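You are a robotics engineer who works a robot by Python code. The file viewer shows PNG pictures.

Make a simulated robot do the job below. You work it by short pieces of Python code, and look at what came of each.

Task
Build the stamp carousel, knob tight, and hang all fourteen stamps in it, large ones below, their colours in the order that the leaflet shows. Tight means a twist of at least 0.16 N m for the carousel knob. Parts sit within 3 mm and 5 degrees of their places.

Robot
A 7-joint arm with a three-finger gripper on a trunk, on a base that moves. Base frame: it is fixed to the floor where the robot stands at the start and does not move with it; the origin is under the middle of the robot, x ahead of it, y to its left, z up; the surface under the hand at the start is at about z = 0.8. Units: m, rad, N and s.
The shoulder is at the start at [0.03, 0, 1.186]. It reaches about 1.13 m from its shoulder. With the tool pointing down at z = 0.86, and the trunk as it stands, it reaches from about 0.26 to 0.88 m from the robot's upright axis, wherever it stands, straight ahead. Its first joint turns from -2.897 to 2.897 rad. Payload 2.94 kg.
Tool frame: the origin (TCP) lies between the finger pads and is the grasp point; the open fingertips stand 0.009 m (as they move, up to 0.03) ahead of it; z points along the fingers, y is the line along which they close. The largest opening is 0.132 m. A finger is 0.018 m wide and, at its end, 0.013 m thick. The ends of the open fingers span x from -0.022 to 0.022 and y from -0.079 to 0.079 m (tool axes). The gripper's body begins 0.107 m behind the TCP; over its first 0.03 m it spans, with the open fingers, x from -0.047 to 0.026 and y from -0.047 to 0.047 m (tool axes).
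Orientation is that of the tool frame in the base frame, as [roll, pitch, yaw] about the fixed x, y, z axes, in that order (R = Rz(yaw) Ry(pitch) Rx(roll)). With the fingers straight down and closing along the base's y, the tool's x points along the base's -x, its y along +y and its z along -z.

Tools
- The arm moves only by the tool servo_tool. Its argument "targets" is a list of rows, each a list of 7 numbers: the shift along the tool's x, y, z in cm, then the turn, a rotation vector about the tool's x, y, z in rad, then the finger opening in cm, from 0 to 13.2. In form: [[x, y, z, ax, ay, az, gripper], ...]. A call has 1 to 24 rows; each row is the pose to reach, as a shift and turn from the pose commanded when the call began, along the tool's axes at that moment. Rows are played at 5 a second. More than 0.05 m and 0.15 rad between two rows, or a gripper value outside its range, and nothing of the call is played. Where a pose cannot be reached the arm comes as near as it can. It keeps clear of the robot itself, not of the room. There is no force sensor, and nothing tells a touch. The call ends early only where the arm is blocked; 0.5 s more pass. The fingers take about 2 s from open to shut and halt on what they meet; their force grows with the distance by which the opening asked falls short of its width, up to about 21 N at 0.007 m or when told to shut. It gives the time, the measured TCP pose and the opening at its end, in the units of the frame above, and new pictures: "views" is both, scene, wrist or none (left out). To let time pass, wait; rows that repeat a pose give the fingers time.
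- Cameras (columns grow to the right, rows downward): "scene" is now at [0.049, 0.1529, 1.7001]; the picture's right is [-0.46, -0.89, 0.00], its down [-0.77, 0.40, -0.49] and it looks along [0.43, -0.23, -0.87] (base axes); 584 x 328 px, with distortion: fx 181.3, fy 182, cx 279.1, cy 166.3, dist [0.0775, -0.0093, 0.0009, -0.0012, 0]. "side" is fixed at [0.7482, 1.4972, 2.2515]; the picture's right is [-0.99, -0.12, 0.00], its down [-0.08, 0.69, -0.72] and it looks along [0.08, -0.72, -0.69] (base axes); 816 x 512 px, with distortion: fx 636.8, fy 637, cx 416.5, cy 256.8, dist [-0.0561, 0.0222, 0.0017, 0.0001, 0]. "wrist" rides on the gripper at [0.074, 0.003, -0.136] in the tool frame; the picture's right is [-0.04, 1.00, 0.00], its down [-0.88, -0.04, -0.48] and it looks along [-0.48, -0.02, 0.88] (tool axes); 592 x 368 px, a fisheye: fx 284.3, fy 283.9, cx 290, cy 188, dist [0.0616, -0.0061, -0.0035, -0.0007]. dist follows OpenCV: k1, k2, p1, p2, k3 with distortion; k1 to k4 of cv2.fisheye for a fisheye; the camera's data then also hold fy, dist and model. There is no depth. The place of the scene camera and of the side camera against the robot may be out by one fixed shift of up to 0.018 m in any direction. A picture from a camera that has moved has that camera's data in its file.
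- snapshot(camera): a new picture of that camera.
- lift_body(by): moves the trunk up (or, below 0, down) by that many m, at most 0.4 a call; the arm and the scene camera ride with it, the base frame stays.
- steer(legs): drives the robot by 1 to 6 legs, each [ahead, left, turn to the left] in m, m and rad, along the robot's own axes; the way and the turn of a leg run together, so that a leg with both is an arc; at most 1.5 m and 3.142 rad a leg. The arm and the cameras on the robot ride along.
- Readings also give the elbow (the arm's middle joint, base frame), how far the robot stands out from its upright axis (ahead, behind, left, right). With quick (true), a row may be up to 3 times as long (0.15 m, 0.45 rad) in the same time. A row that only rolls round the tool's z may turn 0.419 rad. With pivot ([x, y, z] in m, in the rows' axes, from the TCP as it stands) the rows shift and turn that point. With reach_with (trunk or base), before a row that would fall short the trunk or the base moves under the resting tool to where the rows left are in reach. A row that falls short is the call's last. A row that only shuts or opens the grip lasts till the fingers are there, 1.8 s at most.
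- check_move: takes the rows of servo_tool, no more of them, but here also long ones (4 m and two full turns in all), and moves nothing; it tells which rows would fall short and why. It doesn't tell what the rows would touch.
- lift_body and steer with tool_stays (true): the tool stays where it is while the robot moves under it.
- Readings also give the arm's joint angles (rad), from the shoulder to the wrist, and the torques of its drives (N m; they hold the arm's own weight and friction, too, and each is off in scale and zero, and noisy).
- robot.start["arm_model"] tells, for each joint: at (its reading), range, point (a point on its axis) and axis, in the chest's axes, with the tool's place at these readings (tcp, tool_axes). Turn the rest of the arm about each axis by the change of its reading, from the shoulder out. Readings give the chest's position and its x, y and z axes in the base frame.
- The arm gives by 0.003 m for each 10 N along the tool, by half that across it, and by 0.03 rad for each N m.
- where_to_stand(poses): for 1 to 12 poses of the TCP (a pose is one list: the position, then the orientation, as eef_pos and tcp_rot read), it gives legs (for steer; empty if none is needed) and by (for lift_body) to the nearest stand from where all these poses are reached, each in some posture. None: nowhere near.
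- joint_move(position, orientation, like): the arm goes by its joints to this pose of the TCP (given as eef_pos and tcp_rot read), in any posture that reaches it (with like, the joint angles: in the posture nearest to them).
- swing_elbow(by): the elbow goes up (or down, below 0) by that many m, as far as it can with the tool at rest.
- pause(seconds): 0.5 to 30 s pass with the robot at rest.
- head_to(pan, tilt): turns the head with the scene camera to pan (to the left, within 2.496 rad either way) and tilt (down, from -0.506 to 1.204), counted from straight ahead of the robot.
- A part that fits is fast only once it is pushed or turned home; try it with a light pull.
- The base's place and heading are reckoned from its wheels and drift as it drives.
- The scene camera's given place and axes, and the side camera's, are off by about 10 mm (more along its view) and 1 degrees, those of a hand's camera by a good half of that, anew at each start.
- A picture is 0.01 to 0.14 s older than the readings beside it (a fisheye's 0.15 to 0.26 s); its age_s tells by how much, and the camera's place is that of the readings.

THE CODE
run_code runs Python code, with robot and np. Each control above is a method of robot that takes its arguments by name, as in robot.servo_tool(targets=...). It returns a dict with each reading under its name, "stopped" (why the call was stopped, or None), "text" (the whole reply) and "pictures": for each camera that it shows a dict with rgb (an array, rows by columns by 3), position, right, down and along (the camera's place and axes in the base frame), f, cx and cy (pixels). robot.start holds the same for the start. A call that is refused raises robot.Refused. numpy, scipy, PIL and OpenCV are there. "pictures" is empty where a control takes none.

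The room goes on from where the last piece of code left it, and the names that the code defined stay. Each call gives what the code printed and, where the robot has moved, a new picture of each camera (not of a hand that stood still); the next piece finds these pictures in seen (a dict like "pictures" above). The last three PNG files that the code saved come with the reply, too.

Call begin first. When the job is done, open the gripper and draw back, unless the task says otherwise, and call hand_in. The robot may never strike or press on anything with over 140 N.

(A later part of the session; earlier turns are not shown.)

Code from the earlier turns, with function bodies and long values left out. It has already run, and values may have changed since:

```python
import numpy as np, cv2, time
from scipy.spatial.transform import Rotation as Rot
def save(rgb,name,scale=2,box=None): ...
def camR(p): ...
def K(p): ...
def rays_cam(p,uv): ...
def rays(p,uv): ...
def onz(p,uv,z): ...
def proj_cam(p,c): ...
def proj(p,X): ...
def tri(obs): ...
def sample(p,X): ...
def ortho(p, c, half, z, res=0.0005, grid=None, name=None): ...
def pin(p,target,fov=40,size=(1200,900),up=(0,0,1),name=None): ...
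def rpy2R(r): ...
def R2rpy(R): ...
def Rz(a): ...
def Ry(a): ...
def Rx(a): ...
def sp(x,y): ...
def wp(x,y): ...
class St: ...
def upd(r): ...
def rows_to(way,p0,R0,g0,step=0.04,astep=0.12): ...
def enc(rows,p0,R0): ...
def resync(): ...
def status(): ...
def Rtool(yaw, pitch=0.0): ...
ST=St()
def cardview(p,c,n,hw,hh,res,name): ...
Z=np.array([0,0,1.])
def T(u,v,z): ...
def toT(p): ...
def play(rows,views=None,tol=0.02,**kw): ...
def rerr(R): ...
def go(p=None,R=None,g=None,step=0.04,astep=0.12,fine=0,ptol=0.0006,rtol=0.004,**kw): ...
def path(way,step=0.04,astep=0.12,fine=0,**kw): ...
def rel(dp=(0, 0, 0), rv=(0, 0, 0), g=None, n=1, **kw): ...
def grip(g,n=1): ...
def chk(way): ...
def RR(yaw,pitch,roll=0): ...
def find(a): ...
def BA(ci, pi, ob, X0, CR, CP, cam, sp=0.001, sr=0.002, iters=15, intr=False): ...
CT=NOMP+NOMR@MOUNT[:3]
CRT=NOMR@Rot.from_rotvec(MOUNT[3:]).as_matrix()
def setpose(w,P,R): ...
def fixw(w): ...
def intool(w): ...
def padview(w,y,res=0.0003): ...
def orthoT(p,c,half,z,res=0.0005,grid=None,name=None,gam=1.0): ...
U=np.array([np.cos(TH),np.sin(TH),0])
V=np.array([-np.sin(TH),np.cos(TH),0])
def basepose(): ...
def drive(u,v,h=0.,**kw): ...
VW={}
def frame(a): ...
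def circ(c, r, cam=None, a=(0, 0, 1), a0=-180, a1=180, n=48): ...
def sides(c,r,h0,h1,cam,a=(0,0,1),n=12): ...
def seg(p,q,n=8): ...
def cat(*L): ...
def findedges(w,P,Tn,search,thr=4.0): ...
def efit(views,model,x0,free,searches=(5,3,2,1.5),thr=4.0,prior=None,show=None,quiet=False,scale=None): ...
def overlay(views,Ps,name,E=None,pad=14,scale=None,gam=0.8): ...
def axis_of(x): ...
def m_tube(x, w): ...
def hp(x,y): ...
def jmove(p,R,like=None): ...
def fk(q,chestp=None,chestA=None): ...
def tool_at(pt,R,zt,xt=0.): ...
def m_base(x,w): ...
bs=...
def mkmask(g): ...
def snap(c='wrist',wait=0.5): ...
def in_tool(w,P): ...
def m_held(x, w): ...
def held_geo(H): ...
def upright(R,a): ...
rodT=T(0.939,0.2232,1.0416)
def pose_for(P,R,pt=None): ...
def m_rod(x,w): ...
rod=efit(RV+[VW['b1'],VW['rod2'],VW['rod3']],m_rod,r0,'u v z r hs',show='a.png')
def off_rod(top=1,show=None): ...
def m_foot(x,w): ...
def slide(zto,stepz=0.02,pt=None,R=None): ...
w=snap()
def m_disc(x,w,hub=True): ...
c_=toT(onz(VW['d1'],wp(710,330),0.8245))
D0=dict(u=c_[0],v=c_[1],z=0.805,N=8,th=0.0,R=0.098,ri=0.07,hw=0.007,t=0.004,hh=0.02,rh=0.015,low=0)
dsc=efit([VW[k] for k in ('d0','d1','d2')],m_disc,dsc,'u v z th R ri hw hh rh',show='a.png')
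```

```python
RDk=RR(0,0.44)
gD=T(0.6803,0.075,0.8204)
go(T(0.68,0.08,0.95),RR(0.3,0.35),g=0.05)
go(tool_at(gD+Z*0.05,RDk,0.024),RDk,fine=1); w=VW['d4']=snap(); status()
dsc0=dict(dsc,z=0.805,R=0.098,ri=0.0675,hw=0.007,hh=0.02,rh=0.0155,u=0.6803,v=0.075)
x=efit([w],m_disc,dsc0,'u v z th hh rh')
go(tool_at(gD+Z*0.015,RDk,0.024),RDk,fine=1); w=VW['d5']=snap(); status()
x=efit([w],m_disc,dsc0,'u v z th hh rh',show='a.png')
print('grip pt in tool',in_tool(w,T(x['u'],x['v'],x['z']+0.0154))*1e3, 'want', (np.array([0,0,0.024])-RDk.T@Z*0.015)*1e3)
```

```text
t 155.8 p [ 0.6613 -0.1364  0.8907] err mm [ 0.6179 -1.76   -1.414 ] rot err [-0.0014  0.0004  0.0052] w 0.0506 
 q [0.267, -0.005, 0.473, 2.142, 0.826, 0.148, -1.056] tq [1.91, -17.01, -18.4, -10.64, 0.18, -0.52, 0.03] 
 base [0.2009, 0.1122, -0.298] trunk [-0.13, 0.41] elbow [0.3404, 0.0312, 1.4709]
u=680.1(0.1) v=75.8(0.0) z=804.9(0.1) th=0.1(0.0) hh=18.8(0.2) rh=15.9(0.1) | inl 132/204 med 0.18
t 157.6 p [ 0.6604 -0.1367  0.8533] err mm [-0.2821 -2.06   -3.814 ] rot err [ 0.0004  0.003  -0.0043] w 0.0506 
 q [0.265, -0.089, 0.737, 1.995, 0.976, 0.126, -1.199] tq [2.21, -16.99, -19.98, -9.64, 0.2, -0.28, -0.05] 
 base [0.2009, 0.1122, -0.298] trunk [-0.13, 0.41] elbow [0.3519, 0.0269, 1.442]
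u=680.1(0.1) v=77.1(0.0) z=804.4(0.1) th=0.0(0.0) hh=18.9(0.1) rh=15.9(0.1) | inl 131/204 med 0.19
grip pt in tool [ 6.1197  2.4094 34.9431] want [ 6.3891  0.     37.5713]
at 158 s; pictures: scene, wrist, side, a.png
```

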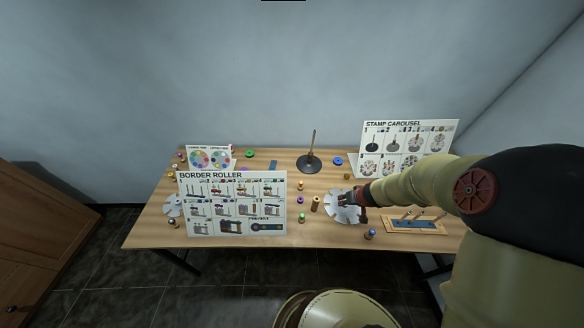

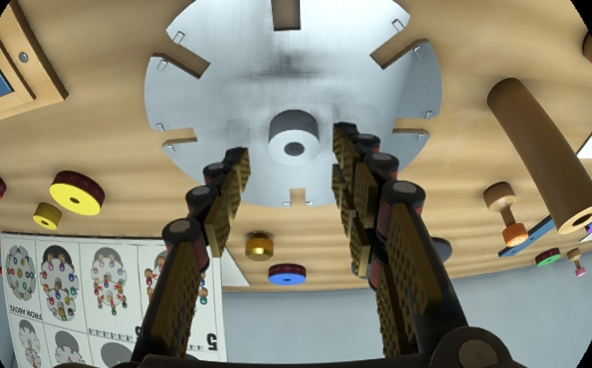

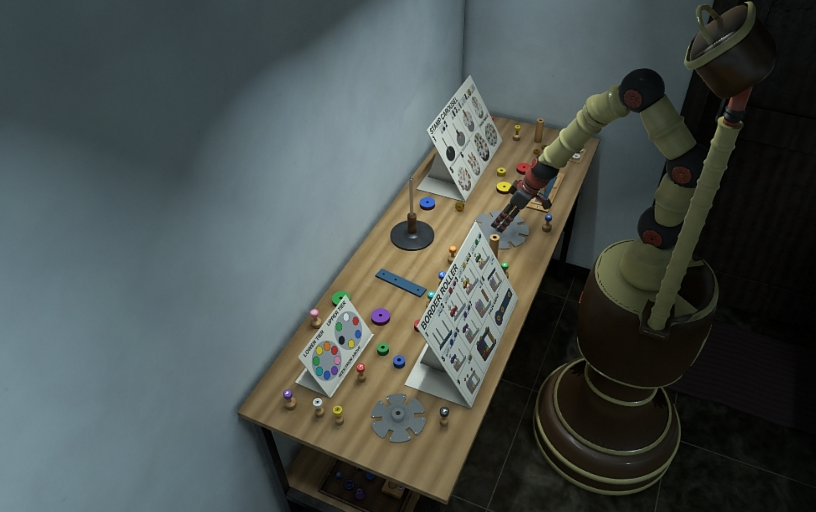

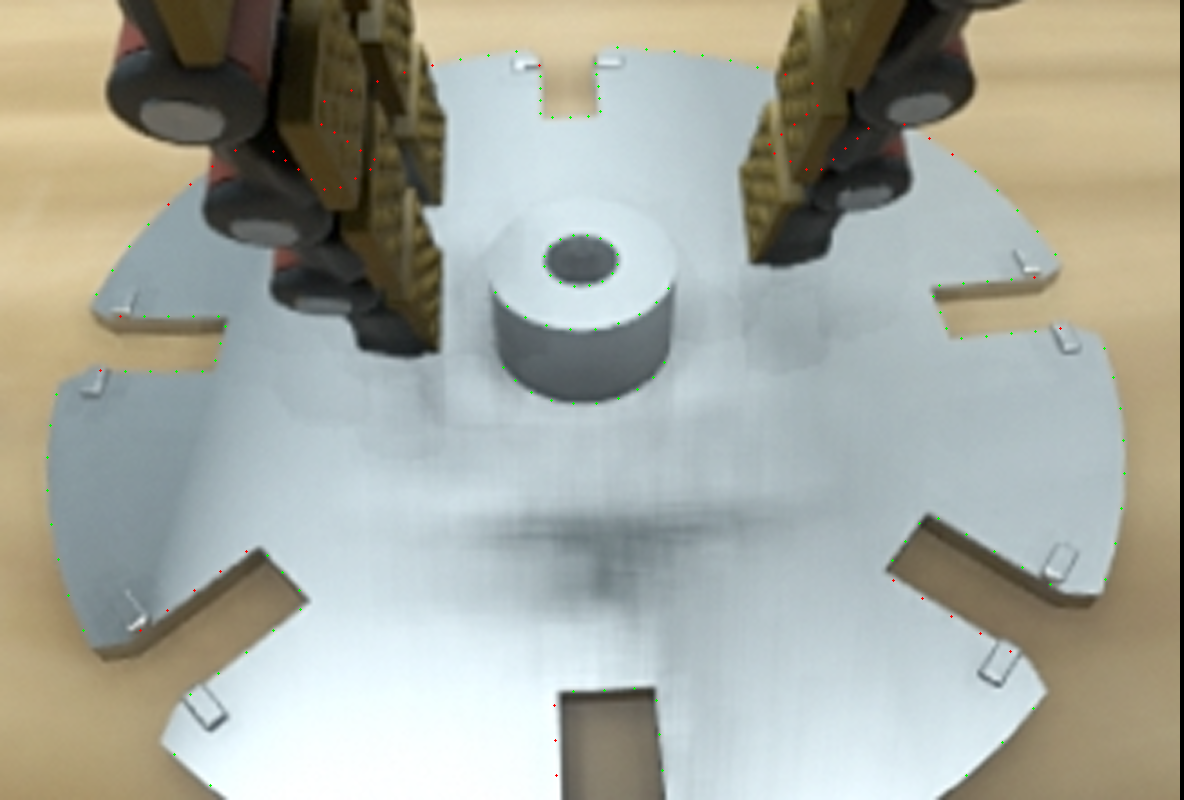

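```python
x=efit([w],m_disc,dict(x,z=0.805),'u v th hh rh R ri hw')
rel(Z*0.025,n=2)
r=upd(robot.lift_body(by=-0.085,tool_stays=True)); resync(); status()
dsc0.update(hh=0.019,rh=0.016,R=x['R'],ri=x['ri'],hw=x['hw'])
def servo_disc(dz,n=1):
    w=snap(); x=efit([w],m_disc,dsc0,'u v z th',quiet=True)
    g=T(x['u'],x['v'],x['z']+0.0154); d=g+Z*dz-(w['cp']+w['cR']@np.array([0,0,0.024]))
    print('disc',np.round(np.array([x['u'],x['v'],x['z']])*1e3,1),'inl',x['_n'],'to go',np.round(toT(d)*1e3,1),ST.r['joint torques'][:4])
    return d,w,x
d,w,x=servo_disc(0.008); rel(d,Rot.from_matrix(RDk@w['cR'].T).as_rotvec(),g=0.042,n=2)
d,w,x=servo_disc(0.003); rel(d)
d,w,x=servo_disc(0.000); rel(d)
d,w,x=servo_disc(0.000); status(); overlay([w],[m_disc(x,w)[0]],'a.png')
```

```text
u=679.5(0.0) v=77.0(0.0) th=0.0(0.0) hh=18.8(0.1) rh=15.8(0.1) R=97.6(0.0) ri=67.1(0.1) hw=6.6(0.0) | inl 143/204 med 0.11
t 160.2 p [ 0.6608 -0.1354  0.8818] err mm [0. 0. 0.] rot err [0. 0. 0.] w 0.0506 
 q [0.262, -0.044, 0.567, 2.089, 0.805, 0.141, -1.023] tq [1.8, -17.06, -19.23, -9.8, 0.15, -0.55, 0.0] 
 base [0.2009, 0.1122, -0.298] trunk [-0.129, 0.411] elbow [0.3427, 0.035, 1.4623]
disc [679.2  76.5 806.4] inl 137 to go [ -2.    1.4 -30. ] [1.69, -17.25, -19.67, -10.48]
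disc [680.   75.4 806.3] inl 147 to go [ 1.2  0.3 -4.8] [2.08, -16.93, -21.03, -10.18]
disc [679.4  76.5 805.8] inl 144 to go [-0.8 -0.  -3.5] [1.8, -16.48, -21.24, -10.13]
disc [680.   77.1 805.1] inl 147 to go [-0.5 -0.6  0.5] [2.06, -16.51, -20.76, -10.33]
t 164.5 p [ 0.661  -0.1331  0.8424] err mm [ 1.2775  0.2016 -1.0083] rot err [ 0.0005  0.0066 -0.0048] w 0.0425 
 q [0.258, -0.143, 0.853, 1.929, 0.937, 0.124, -1.154] tq [2.06, -16.51, -20.76, -10.33, 0.16, -0.42, -0.09] 
 base [0.2009, 0.1122, -0.298] trunk [-0.129, 0.411] elbow [0.3468, 0.0293, 1.4272]
at 164 s; pictures: scene, wrist, side, a.png
```

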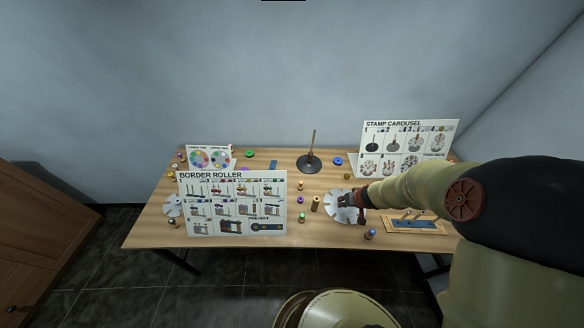

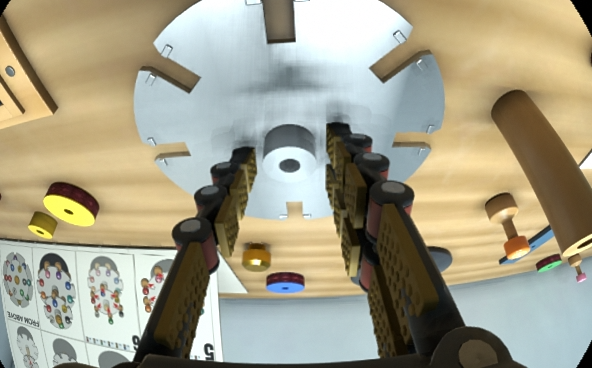

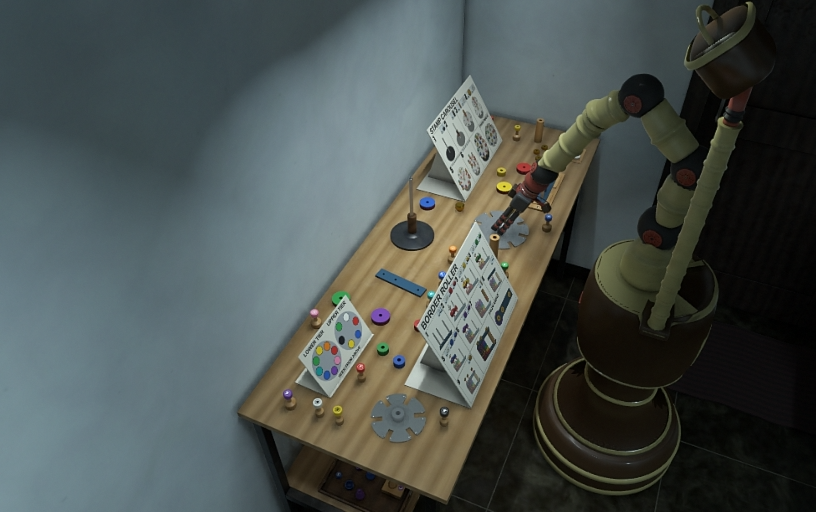

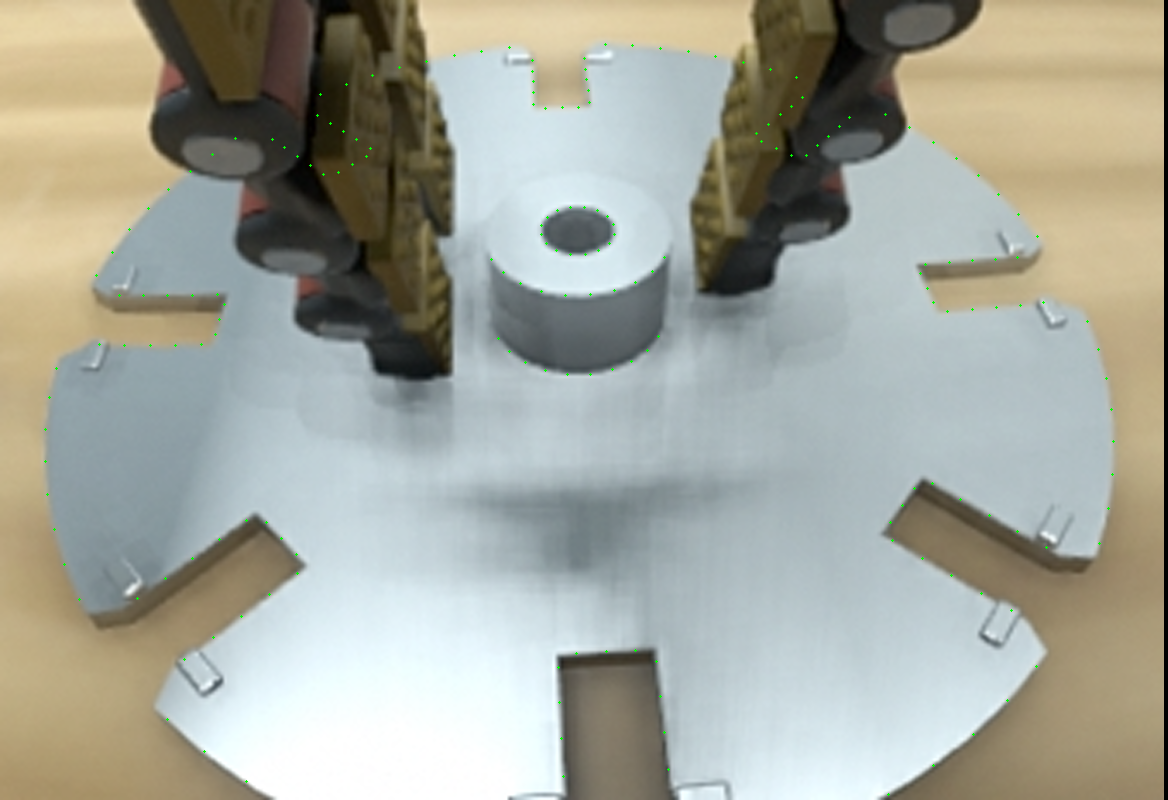

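```python
print(r['text'])
rel(T(-0.0003,-0.0004,-0.0012)); d,w,x=servo_disc(0.0)
print(grip(0.0)); d,w1,x1=servo_disc(0.0)
rel(Z*0.015,n=2); w=snap(); status()
def m_disc_t(x,w):
    # disc in the tool frame: reuse m_disc with a made-up world
    raise NotImplementedError
def as_world(w,R,p):
    return setpose(w,p+R@CT,R@CRT)
def held_disc(w,R,guess,dd,show=None,free='u v z th au av'):
    w2=as_world(w,R,np.zeros(3)); g=toT(R@guess)
    x=efit([w2],m_disc,dict(dd,u=g[0],v=g[1],z=g[2],au=0,av=0),free,show=show)
    return R.T@T(x['u'],x['v'],x['z']),R.T@axis_of(x),x
g0=in_tool(w1,T(x1['u'],x1['v'],x1['z']))
c1,a1,_=held_disc(w1,RDk,g0,dict(dsc0,th=x1['th']))
c2,a2,xd=held_disc(w,RDk,g0,dict(dsc0,th=x1['th']),'a.png'); print(c1,a1,c2,a2)
```

```text
clock: 160.2
eef_pos: [0.6608, -0.1354, 0.8818]
tcp_rot: [-3.138, 0.439, 2.827]
grip_width: 0.0506
joint angles: [0.262, -0.044, 0.567, 2.089, 0.805, 0.141, -1.023]
joint torques: [1.8, -17.06, -19.23, -9.8, 0.15, -0.55, 0.0]
elbow: [0.3427, 0.035, 1.4623]
out of reach, approached as far as the arm can: row 1
trunk travel left (down, up): [-0.129, 0.411]
robot x, y, heading: [0.2009, 0.1122, -0.298]
stands out: [0.549, 0.299, 0.271, 0.27]
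chest position: [0.2031, 0.1129, 1.0649]
chest axes: [[0.9553, -0.2955, -0.0032], [0.2955, 0.9553, -0.0003], [0.0032, -0.0007, 1.0]]
head pan, tilt: [0.0, 0.852]
disc [679.1  75.8 805.3] inl 148 to go [-0.5  0.2  1.4] [1.67, -16.83, -19.6, -9.82]
0.0312
disc [679.8  76.3 804. ] inl 143 to go [-0.   0.5  1.5] [2.23, -16.24, -20.65, -9.9]
t 168.1 p [ 0.6594 -0.1332  0.8552] err mm [ 0.0859  0.39   -2.0083] rot err [0.0023 0.0029 0.0056] w 0.0308 
 q [0.267, -0.14, 0.792, 1.97, 0.899, 0.141, -1.127] tq [1.49, -18.35, -22.32, -12.27, 0.3, -0.65, -0.03] 
 base [0.2009, 0.1122, -0.298] trunk [-0.129, 0.411] elbow [0.342, 0.0316, 1.4362]
u=10.2(0.0) v=0.5(0.0) z=-35.6(0.1) th=-0.0(0.0) au=1.2(0.9) av=0.7(0.7) | inl 144/204 med 0.11
u=10.3(0.1) v=0.5(0.0) z=-35.5(0.1) th=-0.0(0.0) au=-1.4(1.0) av=1.4(0.8) | inl 140/204 med 0.14
[0.006  0.0005 0.0365] [-0.427   0.0007 -0.9043] [0.0058 0.0005 0.0365] [-0.4247  0.0014 -0.9054]
at 168 s; pictures: scene, wrist, side, a.png
```

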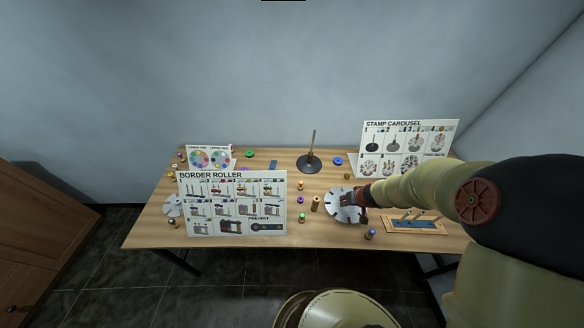

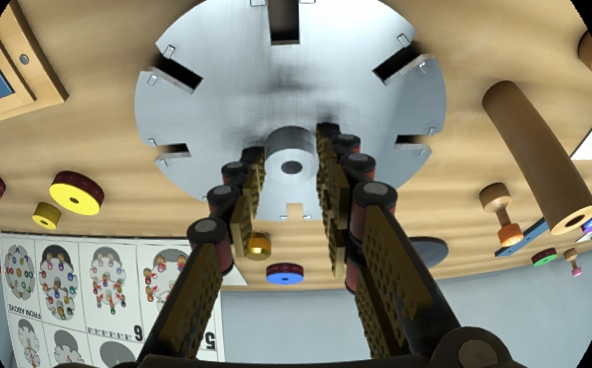

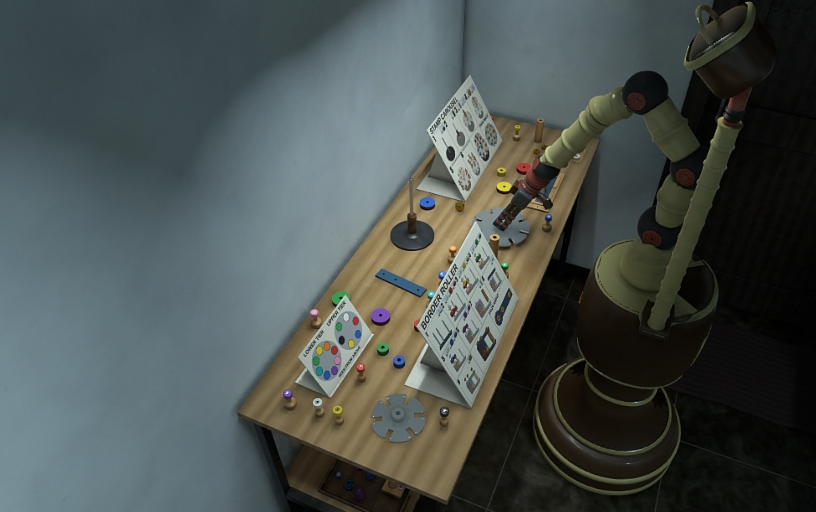

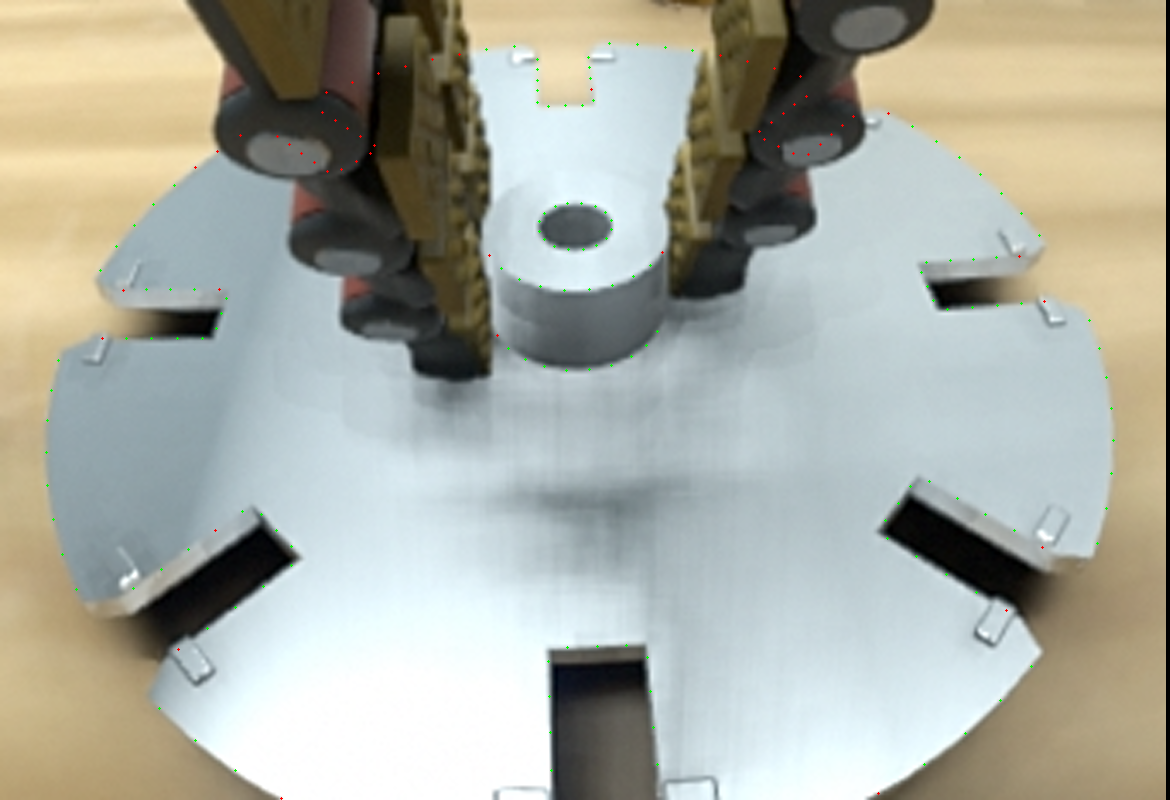

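```python
TD=0.005
hb=c2-a2*TD; ha=a2; RI=upright(RR(0,0.44),ha)
go(pose_for(T(0.68,0.075,0.95),RI),RI,step=0.025); status()
go(pose_for(T(0.78,0.20,0.99),RI),RI,step=0.025); status()
RV=[snap()]
go(pose_for(T(0.80,0.224,1.0),RI),RI,step=0.025); RV.append(snap())
R2=Rz(-0.4)@RI; go(pose_for(T(0.81,0.27,1.0),R2),R2,step=0.025); RV.append(snap())
R2=Rz(0.5)@RI; go(pose_for(T(0.82,0.155,1.0),R2),R2,step=0.025); RV.append(snap()); status()
for w in RV: efit([w],m_rod,dict(rod,len=0.04),'u v',prior=dict(u=0.002))
rod2=efit(RV,m_rod,dict(rod,len=0.04),'u v z',show='a.png')
c2,a2,xd=held_disc(RV[-1],RDk,c2,xd)
```

```text
t 169.8 p [ 0.6629 -0.1337  0.9907] err mm [2.6594 1.357  0.1572] rot err [-0.0018  0.0002 -0.0073] w 0.0308 
 q [0.264, -0.033, 0.176, 2.231, 0.302, 0.353, -0.506] tq [1.37, -17.06, -19.66, -15.17, 0.31, -1.45, -0.03] 
 base [0.2009, 0.1122, -0.298] trunk [-0.129, 0.411] elbow [0.2824, 0.0672, 1.5022]
t 172.3 p [ 0.7918 -0.0484  1.032 ] err mm [-2.0272 -1.5451  1.4572] rot err [ 0.0018 -0.0031  0.0009] w 0.0308 
 q [-0.042, 0.11, 0.11, 2.011, -0.042, 0.466, 0.089] tq [2.3, -20.82, -22.1, -16.35, 0.08, -1.51, 0.01] 
 base [0.2009, 0.1122, -0.298] trunk [-0.129, 0.411] elbow [0.3383, 0.0787, 1.4973]
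t 179.3 p [ 0.8187 -0.1103  1.0404] err mm [ 0.6975 -3.2662 -0.1428] rot err [ 0.001  -0.0002  0.0042] w 0.0308 
 q [0.161, 0.222, 0.119, 1.819, 0.435, 0.67, -0.953] tq [1.17, -25.48, -23.78, -15.4, 0.85, -0.97, 0.05] 
 base [0.2009, 0.1122, -0.298] trunk [-0.129, 0.411] elbow [0.3694, 0.0325, 1.4828]
u=942.6(0.5) v=224.1(0.1) | inl 61/64 med 0.15
u=940.1(0.4) v=223.1(0.1) | inl 60/64 med 0.17
u=938.6(0.6) v=225.2(0.2) | inl 59/64 med 0.25
u=937.6(0.3) v=221.1(0.2) | inl 60/64 med 0.12
u=942.2(0.1) v=223.7(0.0) z=1041.5(0.1) | inl 199/256 med 0.35
u=11.0(0.1) v=0.5(0.0) z=-35.8(0.1) th=-0.2(0.0) au=-48.2(1.0) av=6.2(0.8) | inl 140/204 med 0.15
at 179 s; pictures: scene, wrist, side, a.png
```

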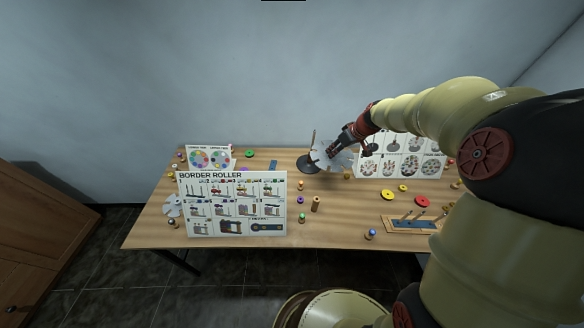

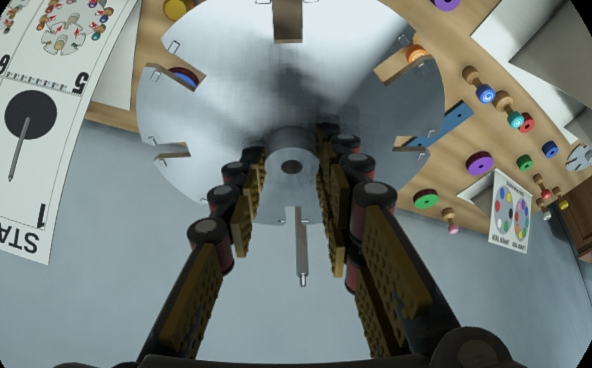

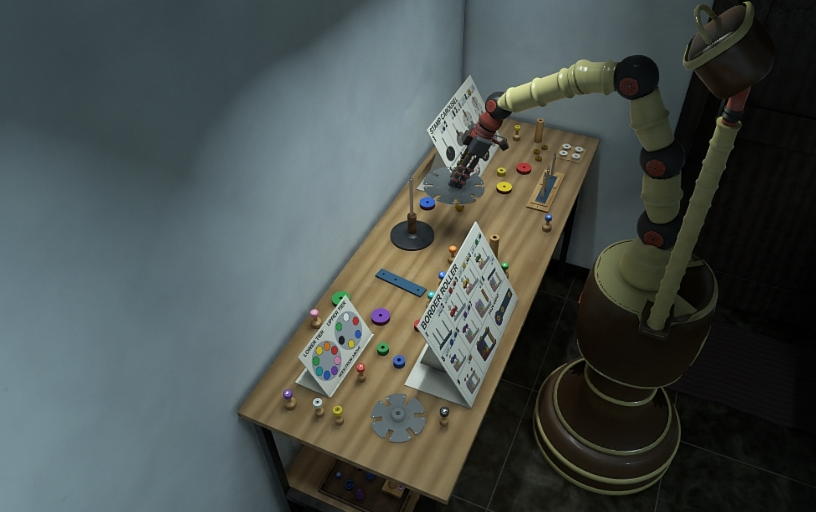

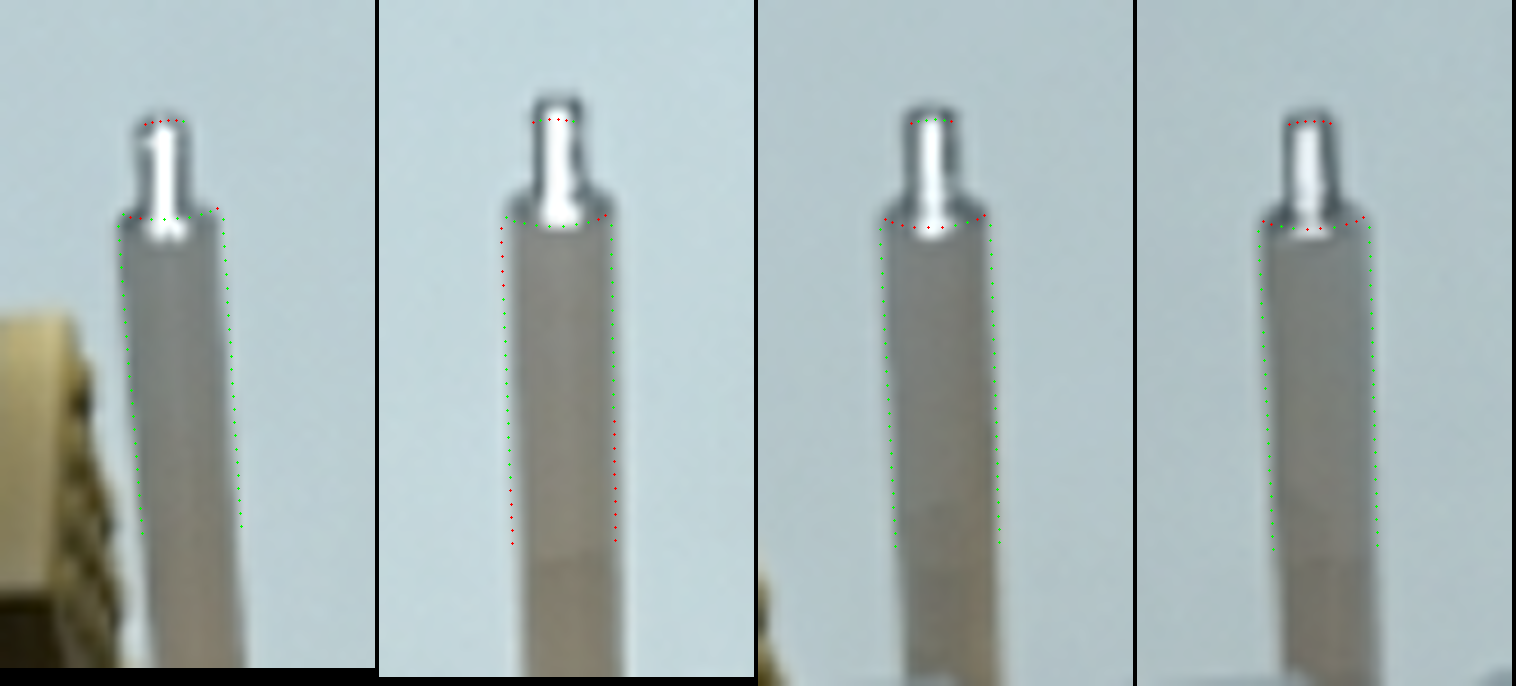

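```python
for w in RV: held_disc(w,RDk,c2,xd)
w=snap(wait=2.0); held_disc(w,RDk,c2,xd,'a.png'); status()
```

```text
u=10.8(0.1) v=0.5(0.0) z=-35.7(0.1) th=-0.1(0.0) au=-29.1(1.1) av=2.5(0.8) | inl 136/204 med 0.14
u=10.7(0.1) v=0.5(0.0) z=-35.7(0.1) th=-0.1(0.0) au=-29.5(1.2) av=2.7(0.9) | inl 138/204 med 0.18
u=10.8(0.1) v=0.6(0.0) z=-35.7(0.1) th=-0.1(0.0) au=-31.5(1.1) av=2.0(0.8) | inl 136/204 med 0.14
u=11.0(0.1) v=0.5(0.0) z=-35.8(0.1) th=-0.2(0.0) au=-48.2(1.0) av=6.2(0.8) | inl 140/204 med 0.15
u=11.0(0.1) v=0.5(0.0) z=-35.8(0.1) th=-0.2(0.0) au=-48.1(1.0) av=6.1(0.8) | inl 141/204 med 0.14
t 181.3 p [ 0.819  -0.1095  1.04  ] err mm [ 0.9975 -2.4662 -0.5428] rot err [ 0.0014 -0.0022  0.0042] w 0.0308 
 q [0.161, 0.22, 0.119, 1.82, 0.435, 0.668, -0.953] tq [1.67, -25.43, -24.07, -16.08, 0.89, -0.82, -0.03] 
 base [0.2009, 0.1122, -0.298] trunk [-0.129, 0.411] elbow [0.3689, 0.0346, 1.4818]
at 181 s; pictures: scene, wrist, side, a.png
```

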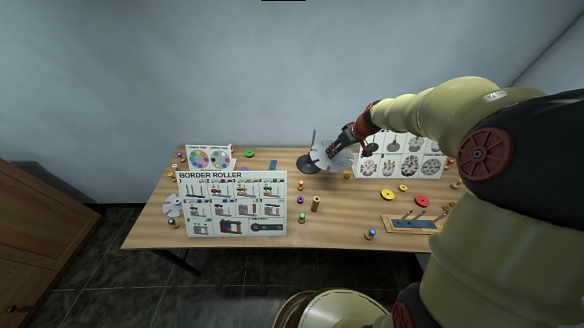

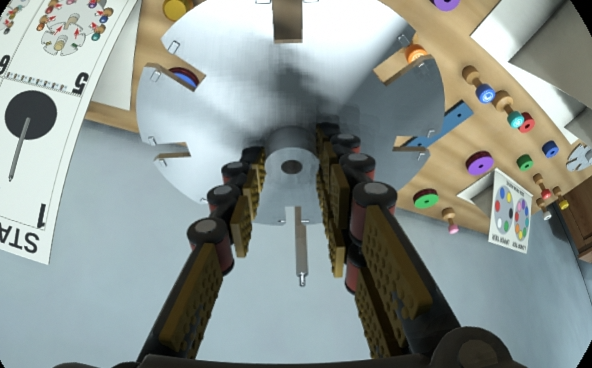

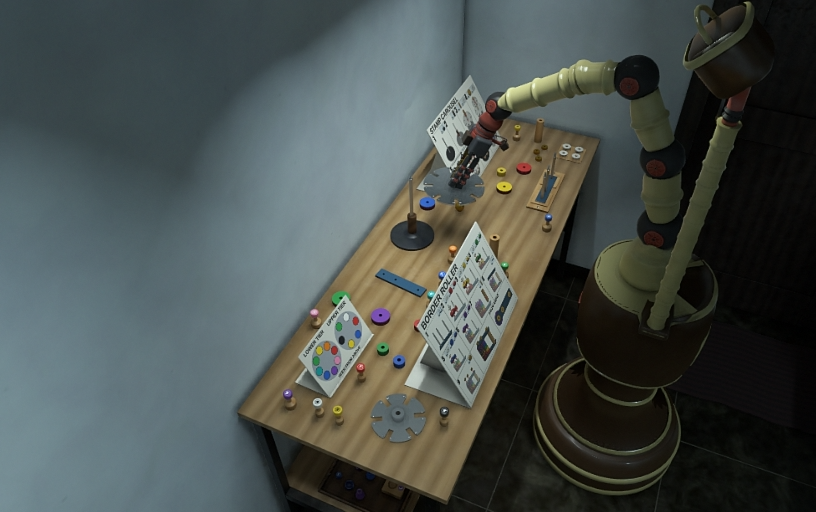

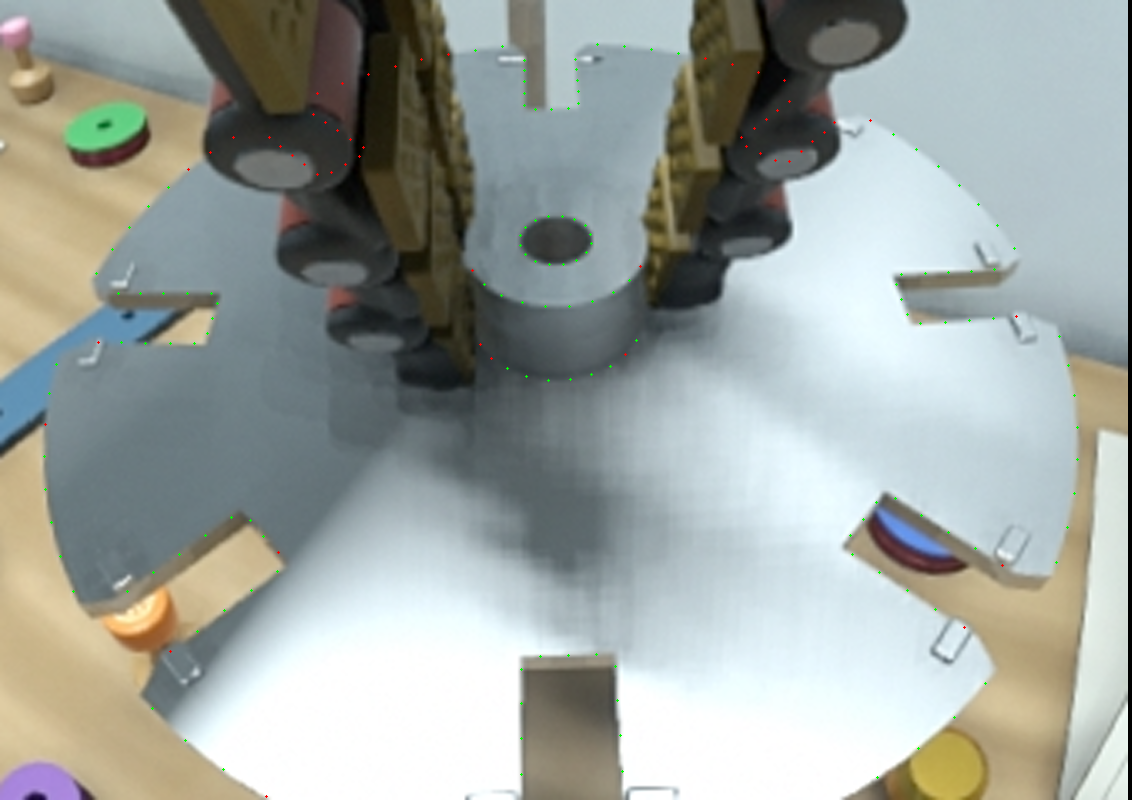

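```python
def sgo(p,R=None,v=0.08,wv=0.35,g=None,via=(),**kw):
    # smooth move through via points; v, wv: mean speeds
    R=ST.cR if R is None else R; g=ST.g if g is None else g
    pts=[ST.p]+[np.array(q,float) for q in via]+[np.array(p,float)]
    Ls=np.r_[0,np.cumsum([np.linalg.norm(b-a) for a,b in zip(pts,pts[1:])])]+1e-9*np.arange(len(pts))
    rv=Rot.from_matrix(ST.R.T@R).as_rotvec()
    n=int(np.clip(np.ceil(max(Ls[-1]/v,np.linalg.norm(rv)/wv)*5),2,24)); rows=[]
    for i in range(1,n+1):
        t=0.5-0.5*np.cos(np.pi*i/n); q=np.array([np.interp(t*Ls[-1],Ls,[x[k] for x in pts]) for k in range(3)])
        rows.append((q,ST.R@Rot.from_rotvec(rv*t).as_matrix(),g))
    return play(rows,**kw)
def relevel(w,pitch=0.44):
    global c2,a2,xd,hb,ha,RI
    c2,a2,xd=held_disc(w,RDk,c2,xd); hb=c2-a2*TD; ha=a2; RI=upright(RR(0,pitch),ha)
relevel(w)
rod.update(u=0.9407,v=0.2239,z=1.042)
sgo(pose_for(T(0.82,0.19,1.075),RI),RI,v=0.04,wv=0.2); relevel(snap())
sgo(pose_for(T(0.9407,0.2239,1.07),RI),RI,v=0.04); w=snap(); relevel(w); status()
def meas(w):
    a=toT(w['cp']+w['cR']@hb); b=toT(w['tp']+w['tR']@hb); r_=np.array([rod['u'],rod['v'],rod['z']])
    lean=toT((w['cR']+w['tR'])/2@ha)[:2]
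    print('cam',np.round((a-r_)*1e3,1),'tcp',np.round((b-r_)*1e3,1),'lean',np.round(lean*1e3),'tq',ST.r['joint torques'][:4])
    return (a+b)/2-r_,lean
def corr(d,lean,dz,k=1.0,kl=None,n=1):
    kl=k if kl is None else kl
    rv=(U*lean[1]-V*lean[0])*kl
    rel(T(-d[0]*k,-d[1]*k,dz)-np.cross(rv,ST.R@hb),rv,n=n)
d,l=meas(w); corr(d,l,-0.004); d,l=meas(snap()); corr(d,l,-0.003,0.6); w=snap(); d,l=meas(w)
sd=snap('side',0); u0=proj(sd,rodT); save(sd['rgb'],'b.png',10,(u0[0]-45,u0[1]-40,u0[0]+45,u0[1]+50))
```

```text
u=11.0(0.1) v=0.5(0.0) z=-35.8(0.1) th=-0.2(0.0) au=-48.1(1.0) av=6.1(0.8) | inl 141/204 med 0.14
u=11.1(0.1) v=0.5(0.0) z=-35.9(0.1) th=-0.2(0.0) au=-50.3(1.1) av=5.3(0.8) | inl 135/204 med 0.14
u=11.0(0.1) v=0.5(0.0) z=-35.9(0.1) th=-0.2(0.0) au=-50.4(1.3) av=5.3(0.8) | inl 135/204 med 0.14
t 189.3 p [ 0.954  -0.074   1.1107] err mm [-0.9513  0.0104 -0.6907] rot err [-0.0004 -0.0065 -0.0021] w 0.0308 
 q [-0.066, 0.449, 0.002, 1.431, -0.031, 0.859, 0.098] tq [1.78, -31.6, -26.94, -18.22, -0.07, -1.41, -0.08] 
 base [0.2009, 0.1122, -0.298] trunk [-0.129, 0.411] elbow [0.4525, 0.0526, 1.4514]
cam [-0.3 -0.1 27.1] tcp [-0.7 -0.2 27.4] lean [-7. -1.] tq [1.78, -31.6, -26.94, -18.22]
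cam [ 0.1  0.1 24.1] tcp [-1.   0.4 24.4] lean [6. 1.] tq [1.63, -32.31, -27.02, -17.76]
cam [-0.  -0.7 21.3] tcp [ 0.7 -0.4 20.2] lean [-1.  1.] tq [1.61, -31.93, -27.13, -18.06]
at 192 s; pictures: scene, wrist, side, b.png
```

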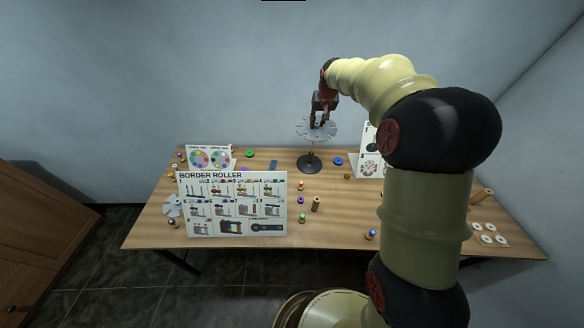

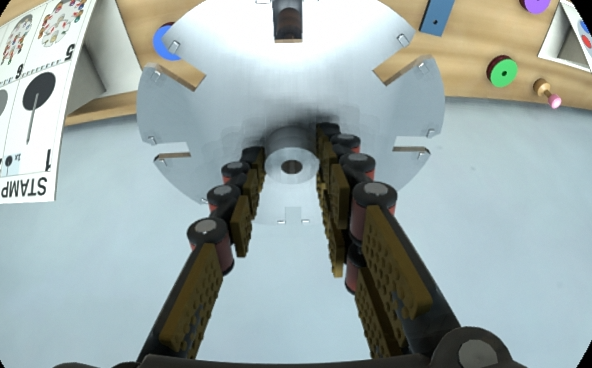

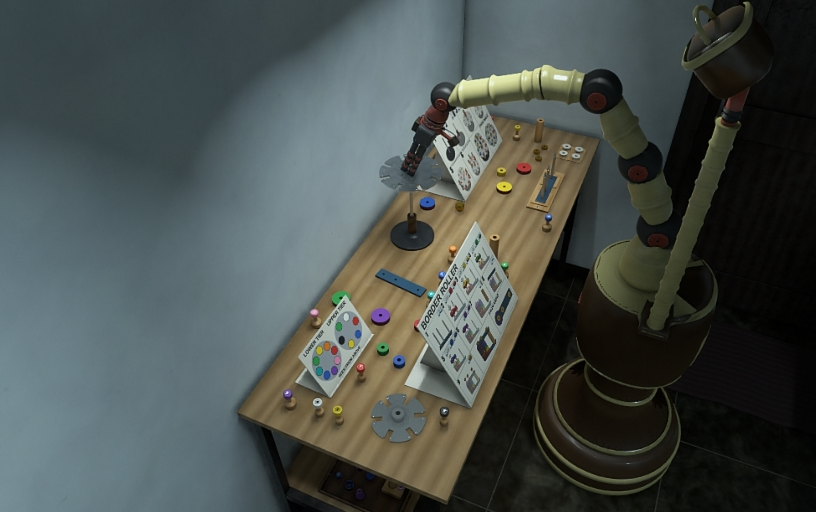

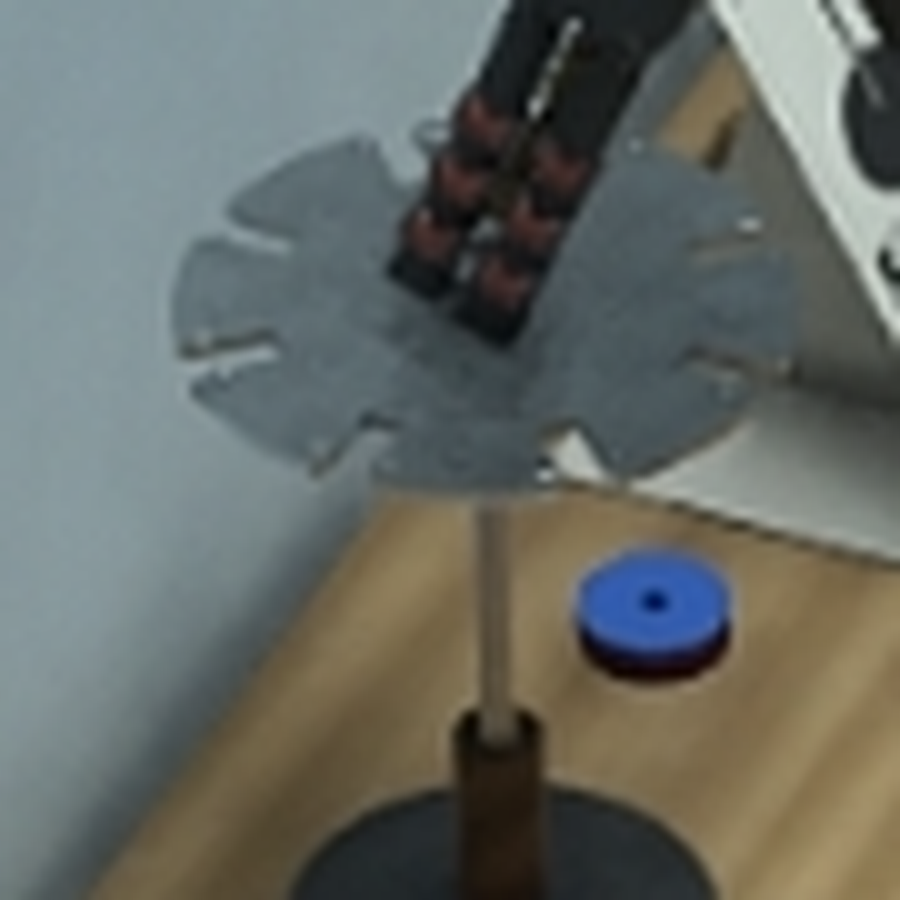

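```python
def descend(steps,k=0.4,lim=2.5):
    global d,l
    t0=np.array(ST.r['joint torques'])
    for dz in steps:
        corr(d,l,-dz,k,n=2 if dz>0.006 else 1); w=snap(); d,l=meas(w)
        t=np.array(ST.r['joint torques'])
        if (t-t0)[1:3].mean()>lim: print('force rises'); break
    return w
w=descend([0.008,0.006,0.004,0.003,0.003,0.003,0.004])
relevel(w)
```

```text
cam [ 2.2 -0.3 12.8] tcp [ 0.5  0.2 14.1] lean [-1.  1.] tq [2.0, -32.02, -26.72, -18.09]
cam [1.4 0.9 8.3] tcp [ 0.5 -0.1  7.1] lean [-1.  1.] tq [1.75, -32.55, -26.57, -17.23]
cam [ 0.4 -0.9  3.9] tcp [-0.4 -0.   3.1] lean [-0.  1.] tq [1.92, -32.3, -27.07, -17.8]
cam [-0.3  0.1  0.9] tcp [-1.2 -0.3  2.1] lean [-0.  0.] tq [1.84, -31.68, -27.33, -17.8]
cam [-0.3  1.  -2.9] tcp [ 0.3 -0.2 -3.3] lean [-1.  1.] tq [2.25, -31.85, -27.28, -18.12]
cam [ 0.4 -0.4 -6.7] tcp [-0.3 -0.8 -5.4] lean [-1.  1.] tq [2.28, -31.24, -26.57, -18.12]
cam [-0.9  0.4 -8.7] tcp [ -0.8   0.2 -10.6] lean [-1. -2.] tq [2.39, -31.91, -27.08, -17.71]
u=11.0(0.1) v=0.5(0.0) z=-35.9(0.1) th=-0.3(0.0) au=-51.0(1.3) av=5.2(0.8) | inl 135/204 med 0.13
at 199 s; pictures: scene, wrist, side
```

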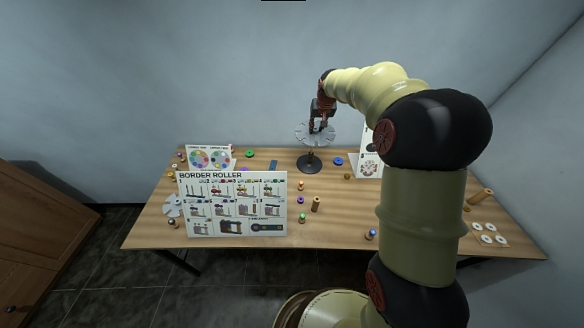

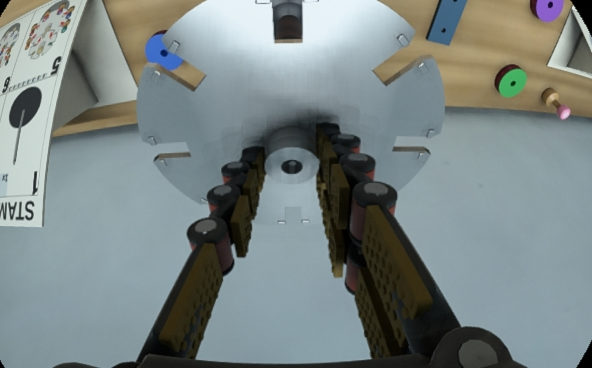

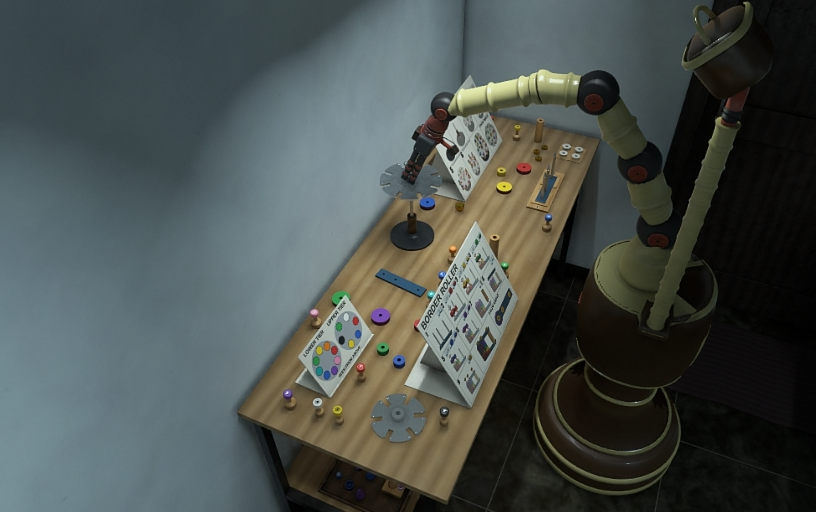

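```python
for i in range(4):
    w=descend([0.012,0.012] ,lim=3.0); relevel(w)
w=descend([0.012,d[2]+0.135-0.012],lim=3.0); relevel(w)
print('stud tip in tool',in_tool(w,T(rod['u'],rod['v'],1.0535))*1e3)
sd=snap('side',0); u0=proj(sd,rodT); save(sd['rgb'],'b.png',10,(u0[0]-45,u0[1]-40,u0[0]+45,u0[1]+70))
```

```text
cam [ -1.3   0.3 -21.1] tcp [ -0.3   0.9 -20.6] lean [ 2. -6.] tq [1.95, -33.1, -27.41, -18.52]
cam [  0.5   2.3 -33.5] tcp [  0.2   0.1 -33.4] lean [ 3. -7.] tq [2.91, -31.32, -27.78, -19.18]
u=11.1(0.0) v=0.6(0.0) z=-35.9(0.1) th=-0.3(0.0) au=-55.0(1.2) av=5.7(0.8) | inl 131/204 med 0.11
cam [  0.1   0.6 -46. ] tcp [ -0.1   0.3 -44.6] lean [-8. -1.] tq [3.7, -32.77, -27.15, -17.02]
cam [ -0.8  -0.2 -57.2] tcp [  0.7   0.7 -56.9] lean [-6. -1.] tq [4.88, -32.63, -27.16, -17.9]
u=11.1(0.1) v=0.6(0.0) z=-35.9(0.1) th=-0.3(0.0) au=-54.9(1.5) av=5.4(0.8) | inl 116/204 med 0.14
cam [ -0.3  -1.1 -68.1] tcp [  0.3  -0.9 -69.4] lean [-6. -1.] tq [5.14, -32.45, -27.5, -17.12]
cam [  0.3  -0.3 -82.9] tcp [ -1.5  -0.3 -83.1] lean [ 5. -1.] tq [4.95, -32.87, -27.47, -17.37]
u=11.1(0.0) v=0.6(0.0) z=-35.9(0.1) th=-0.3(0.0) au=-56.9(1.2) av=5.8(0.8) | inl 118/204 med 0.13
cam [  0.8  -0.4 -92.2] tcp [  0.2  -1.1 -92.1] lean [ 6. -2.] tq [6.11, -31.59, -26.82, -17.66]
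cam [  -0.    -0.  -105.5] tcp [   0.6   -0.8 -104.2] lean [-2.  7.] tq [2.18, -33.14, -27.93, -16.35]
u=11.2(0.1) v=0.6(0.0) z=-35.9(0.1) th=-0.3(0.0) au=-63.8(1.5) av=5.0(0.9) | inl 115/204 med 0.15
cam [   0.8   -0.3 -117.6] tcp [   0.3    0.2 -118. ] lean [-10.   6.] tq [1.52, -33.32, -27.44, -16.13]
cam [  -0.4    0.6 -136.9] tcp [  -1.7    0.7 -136.4] lean [-9. -1.] tq [1.94, -32.84, -25.57, -14.49]
u=11.2(0.0) v=0.6(0.0) z=-35.8(0.1) th=-0.3(0.0) au=-64.7(1.4) av=4.9(0.9) | inl 119/204 med 0.10
stud tip in tool [-48.9409   0.7593 -95.5595]
at 212 s; pictures: scene, wrist, side, b.png
```

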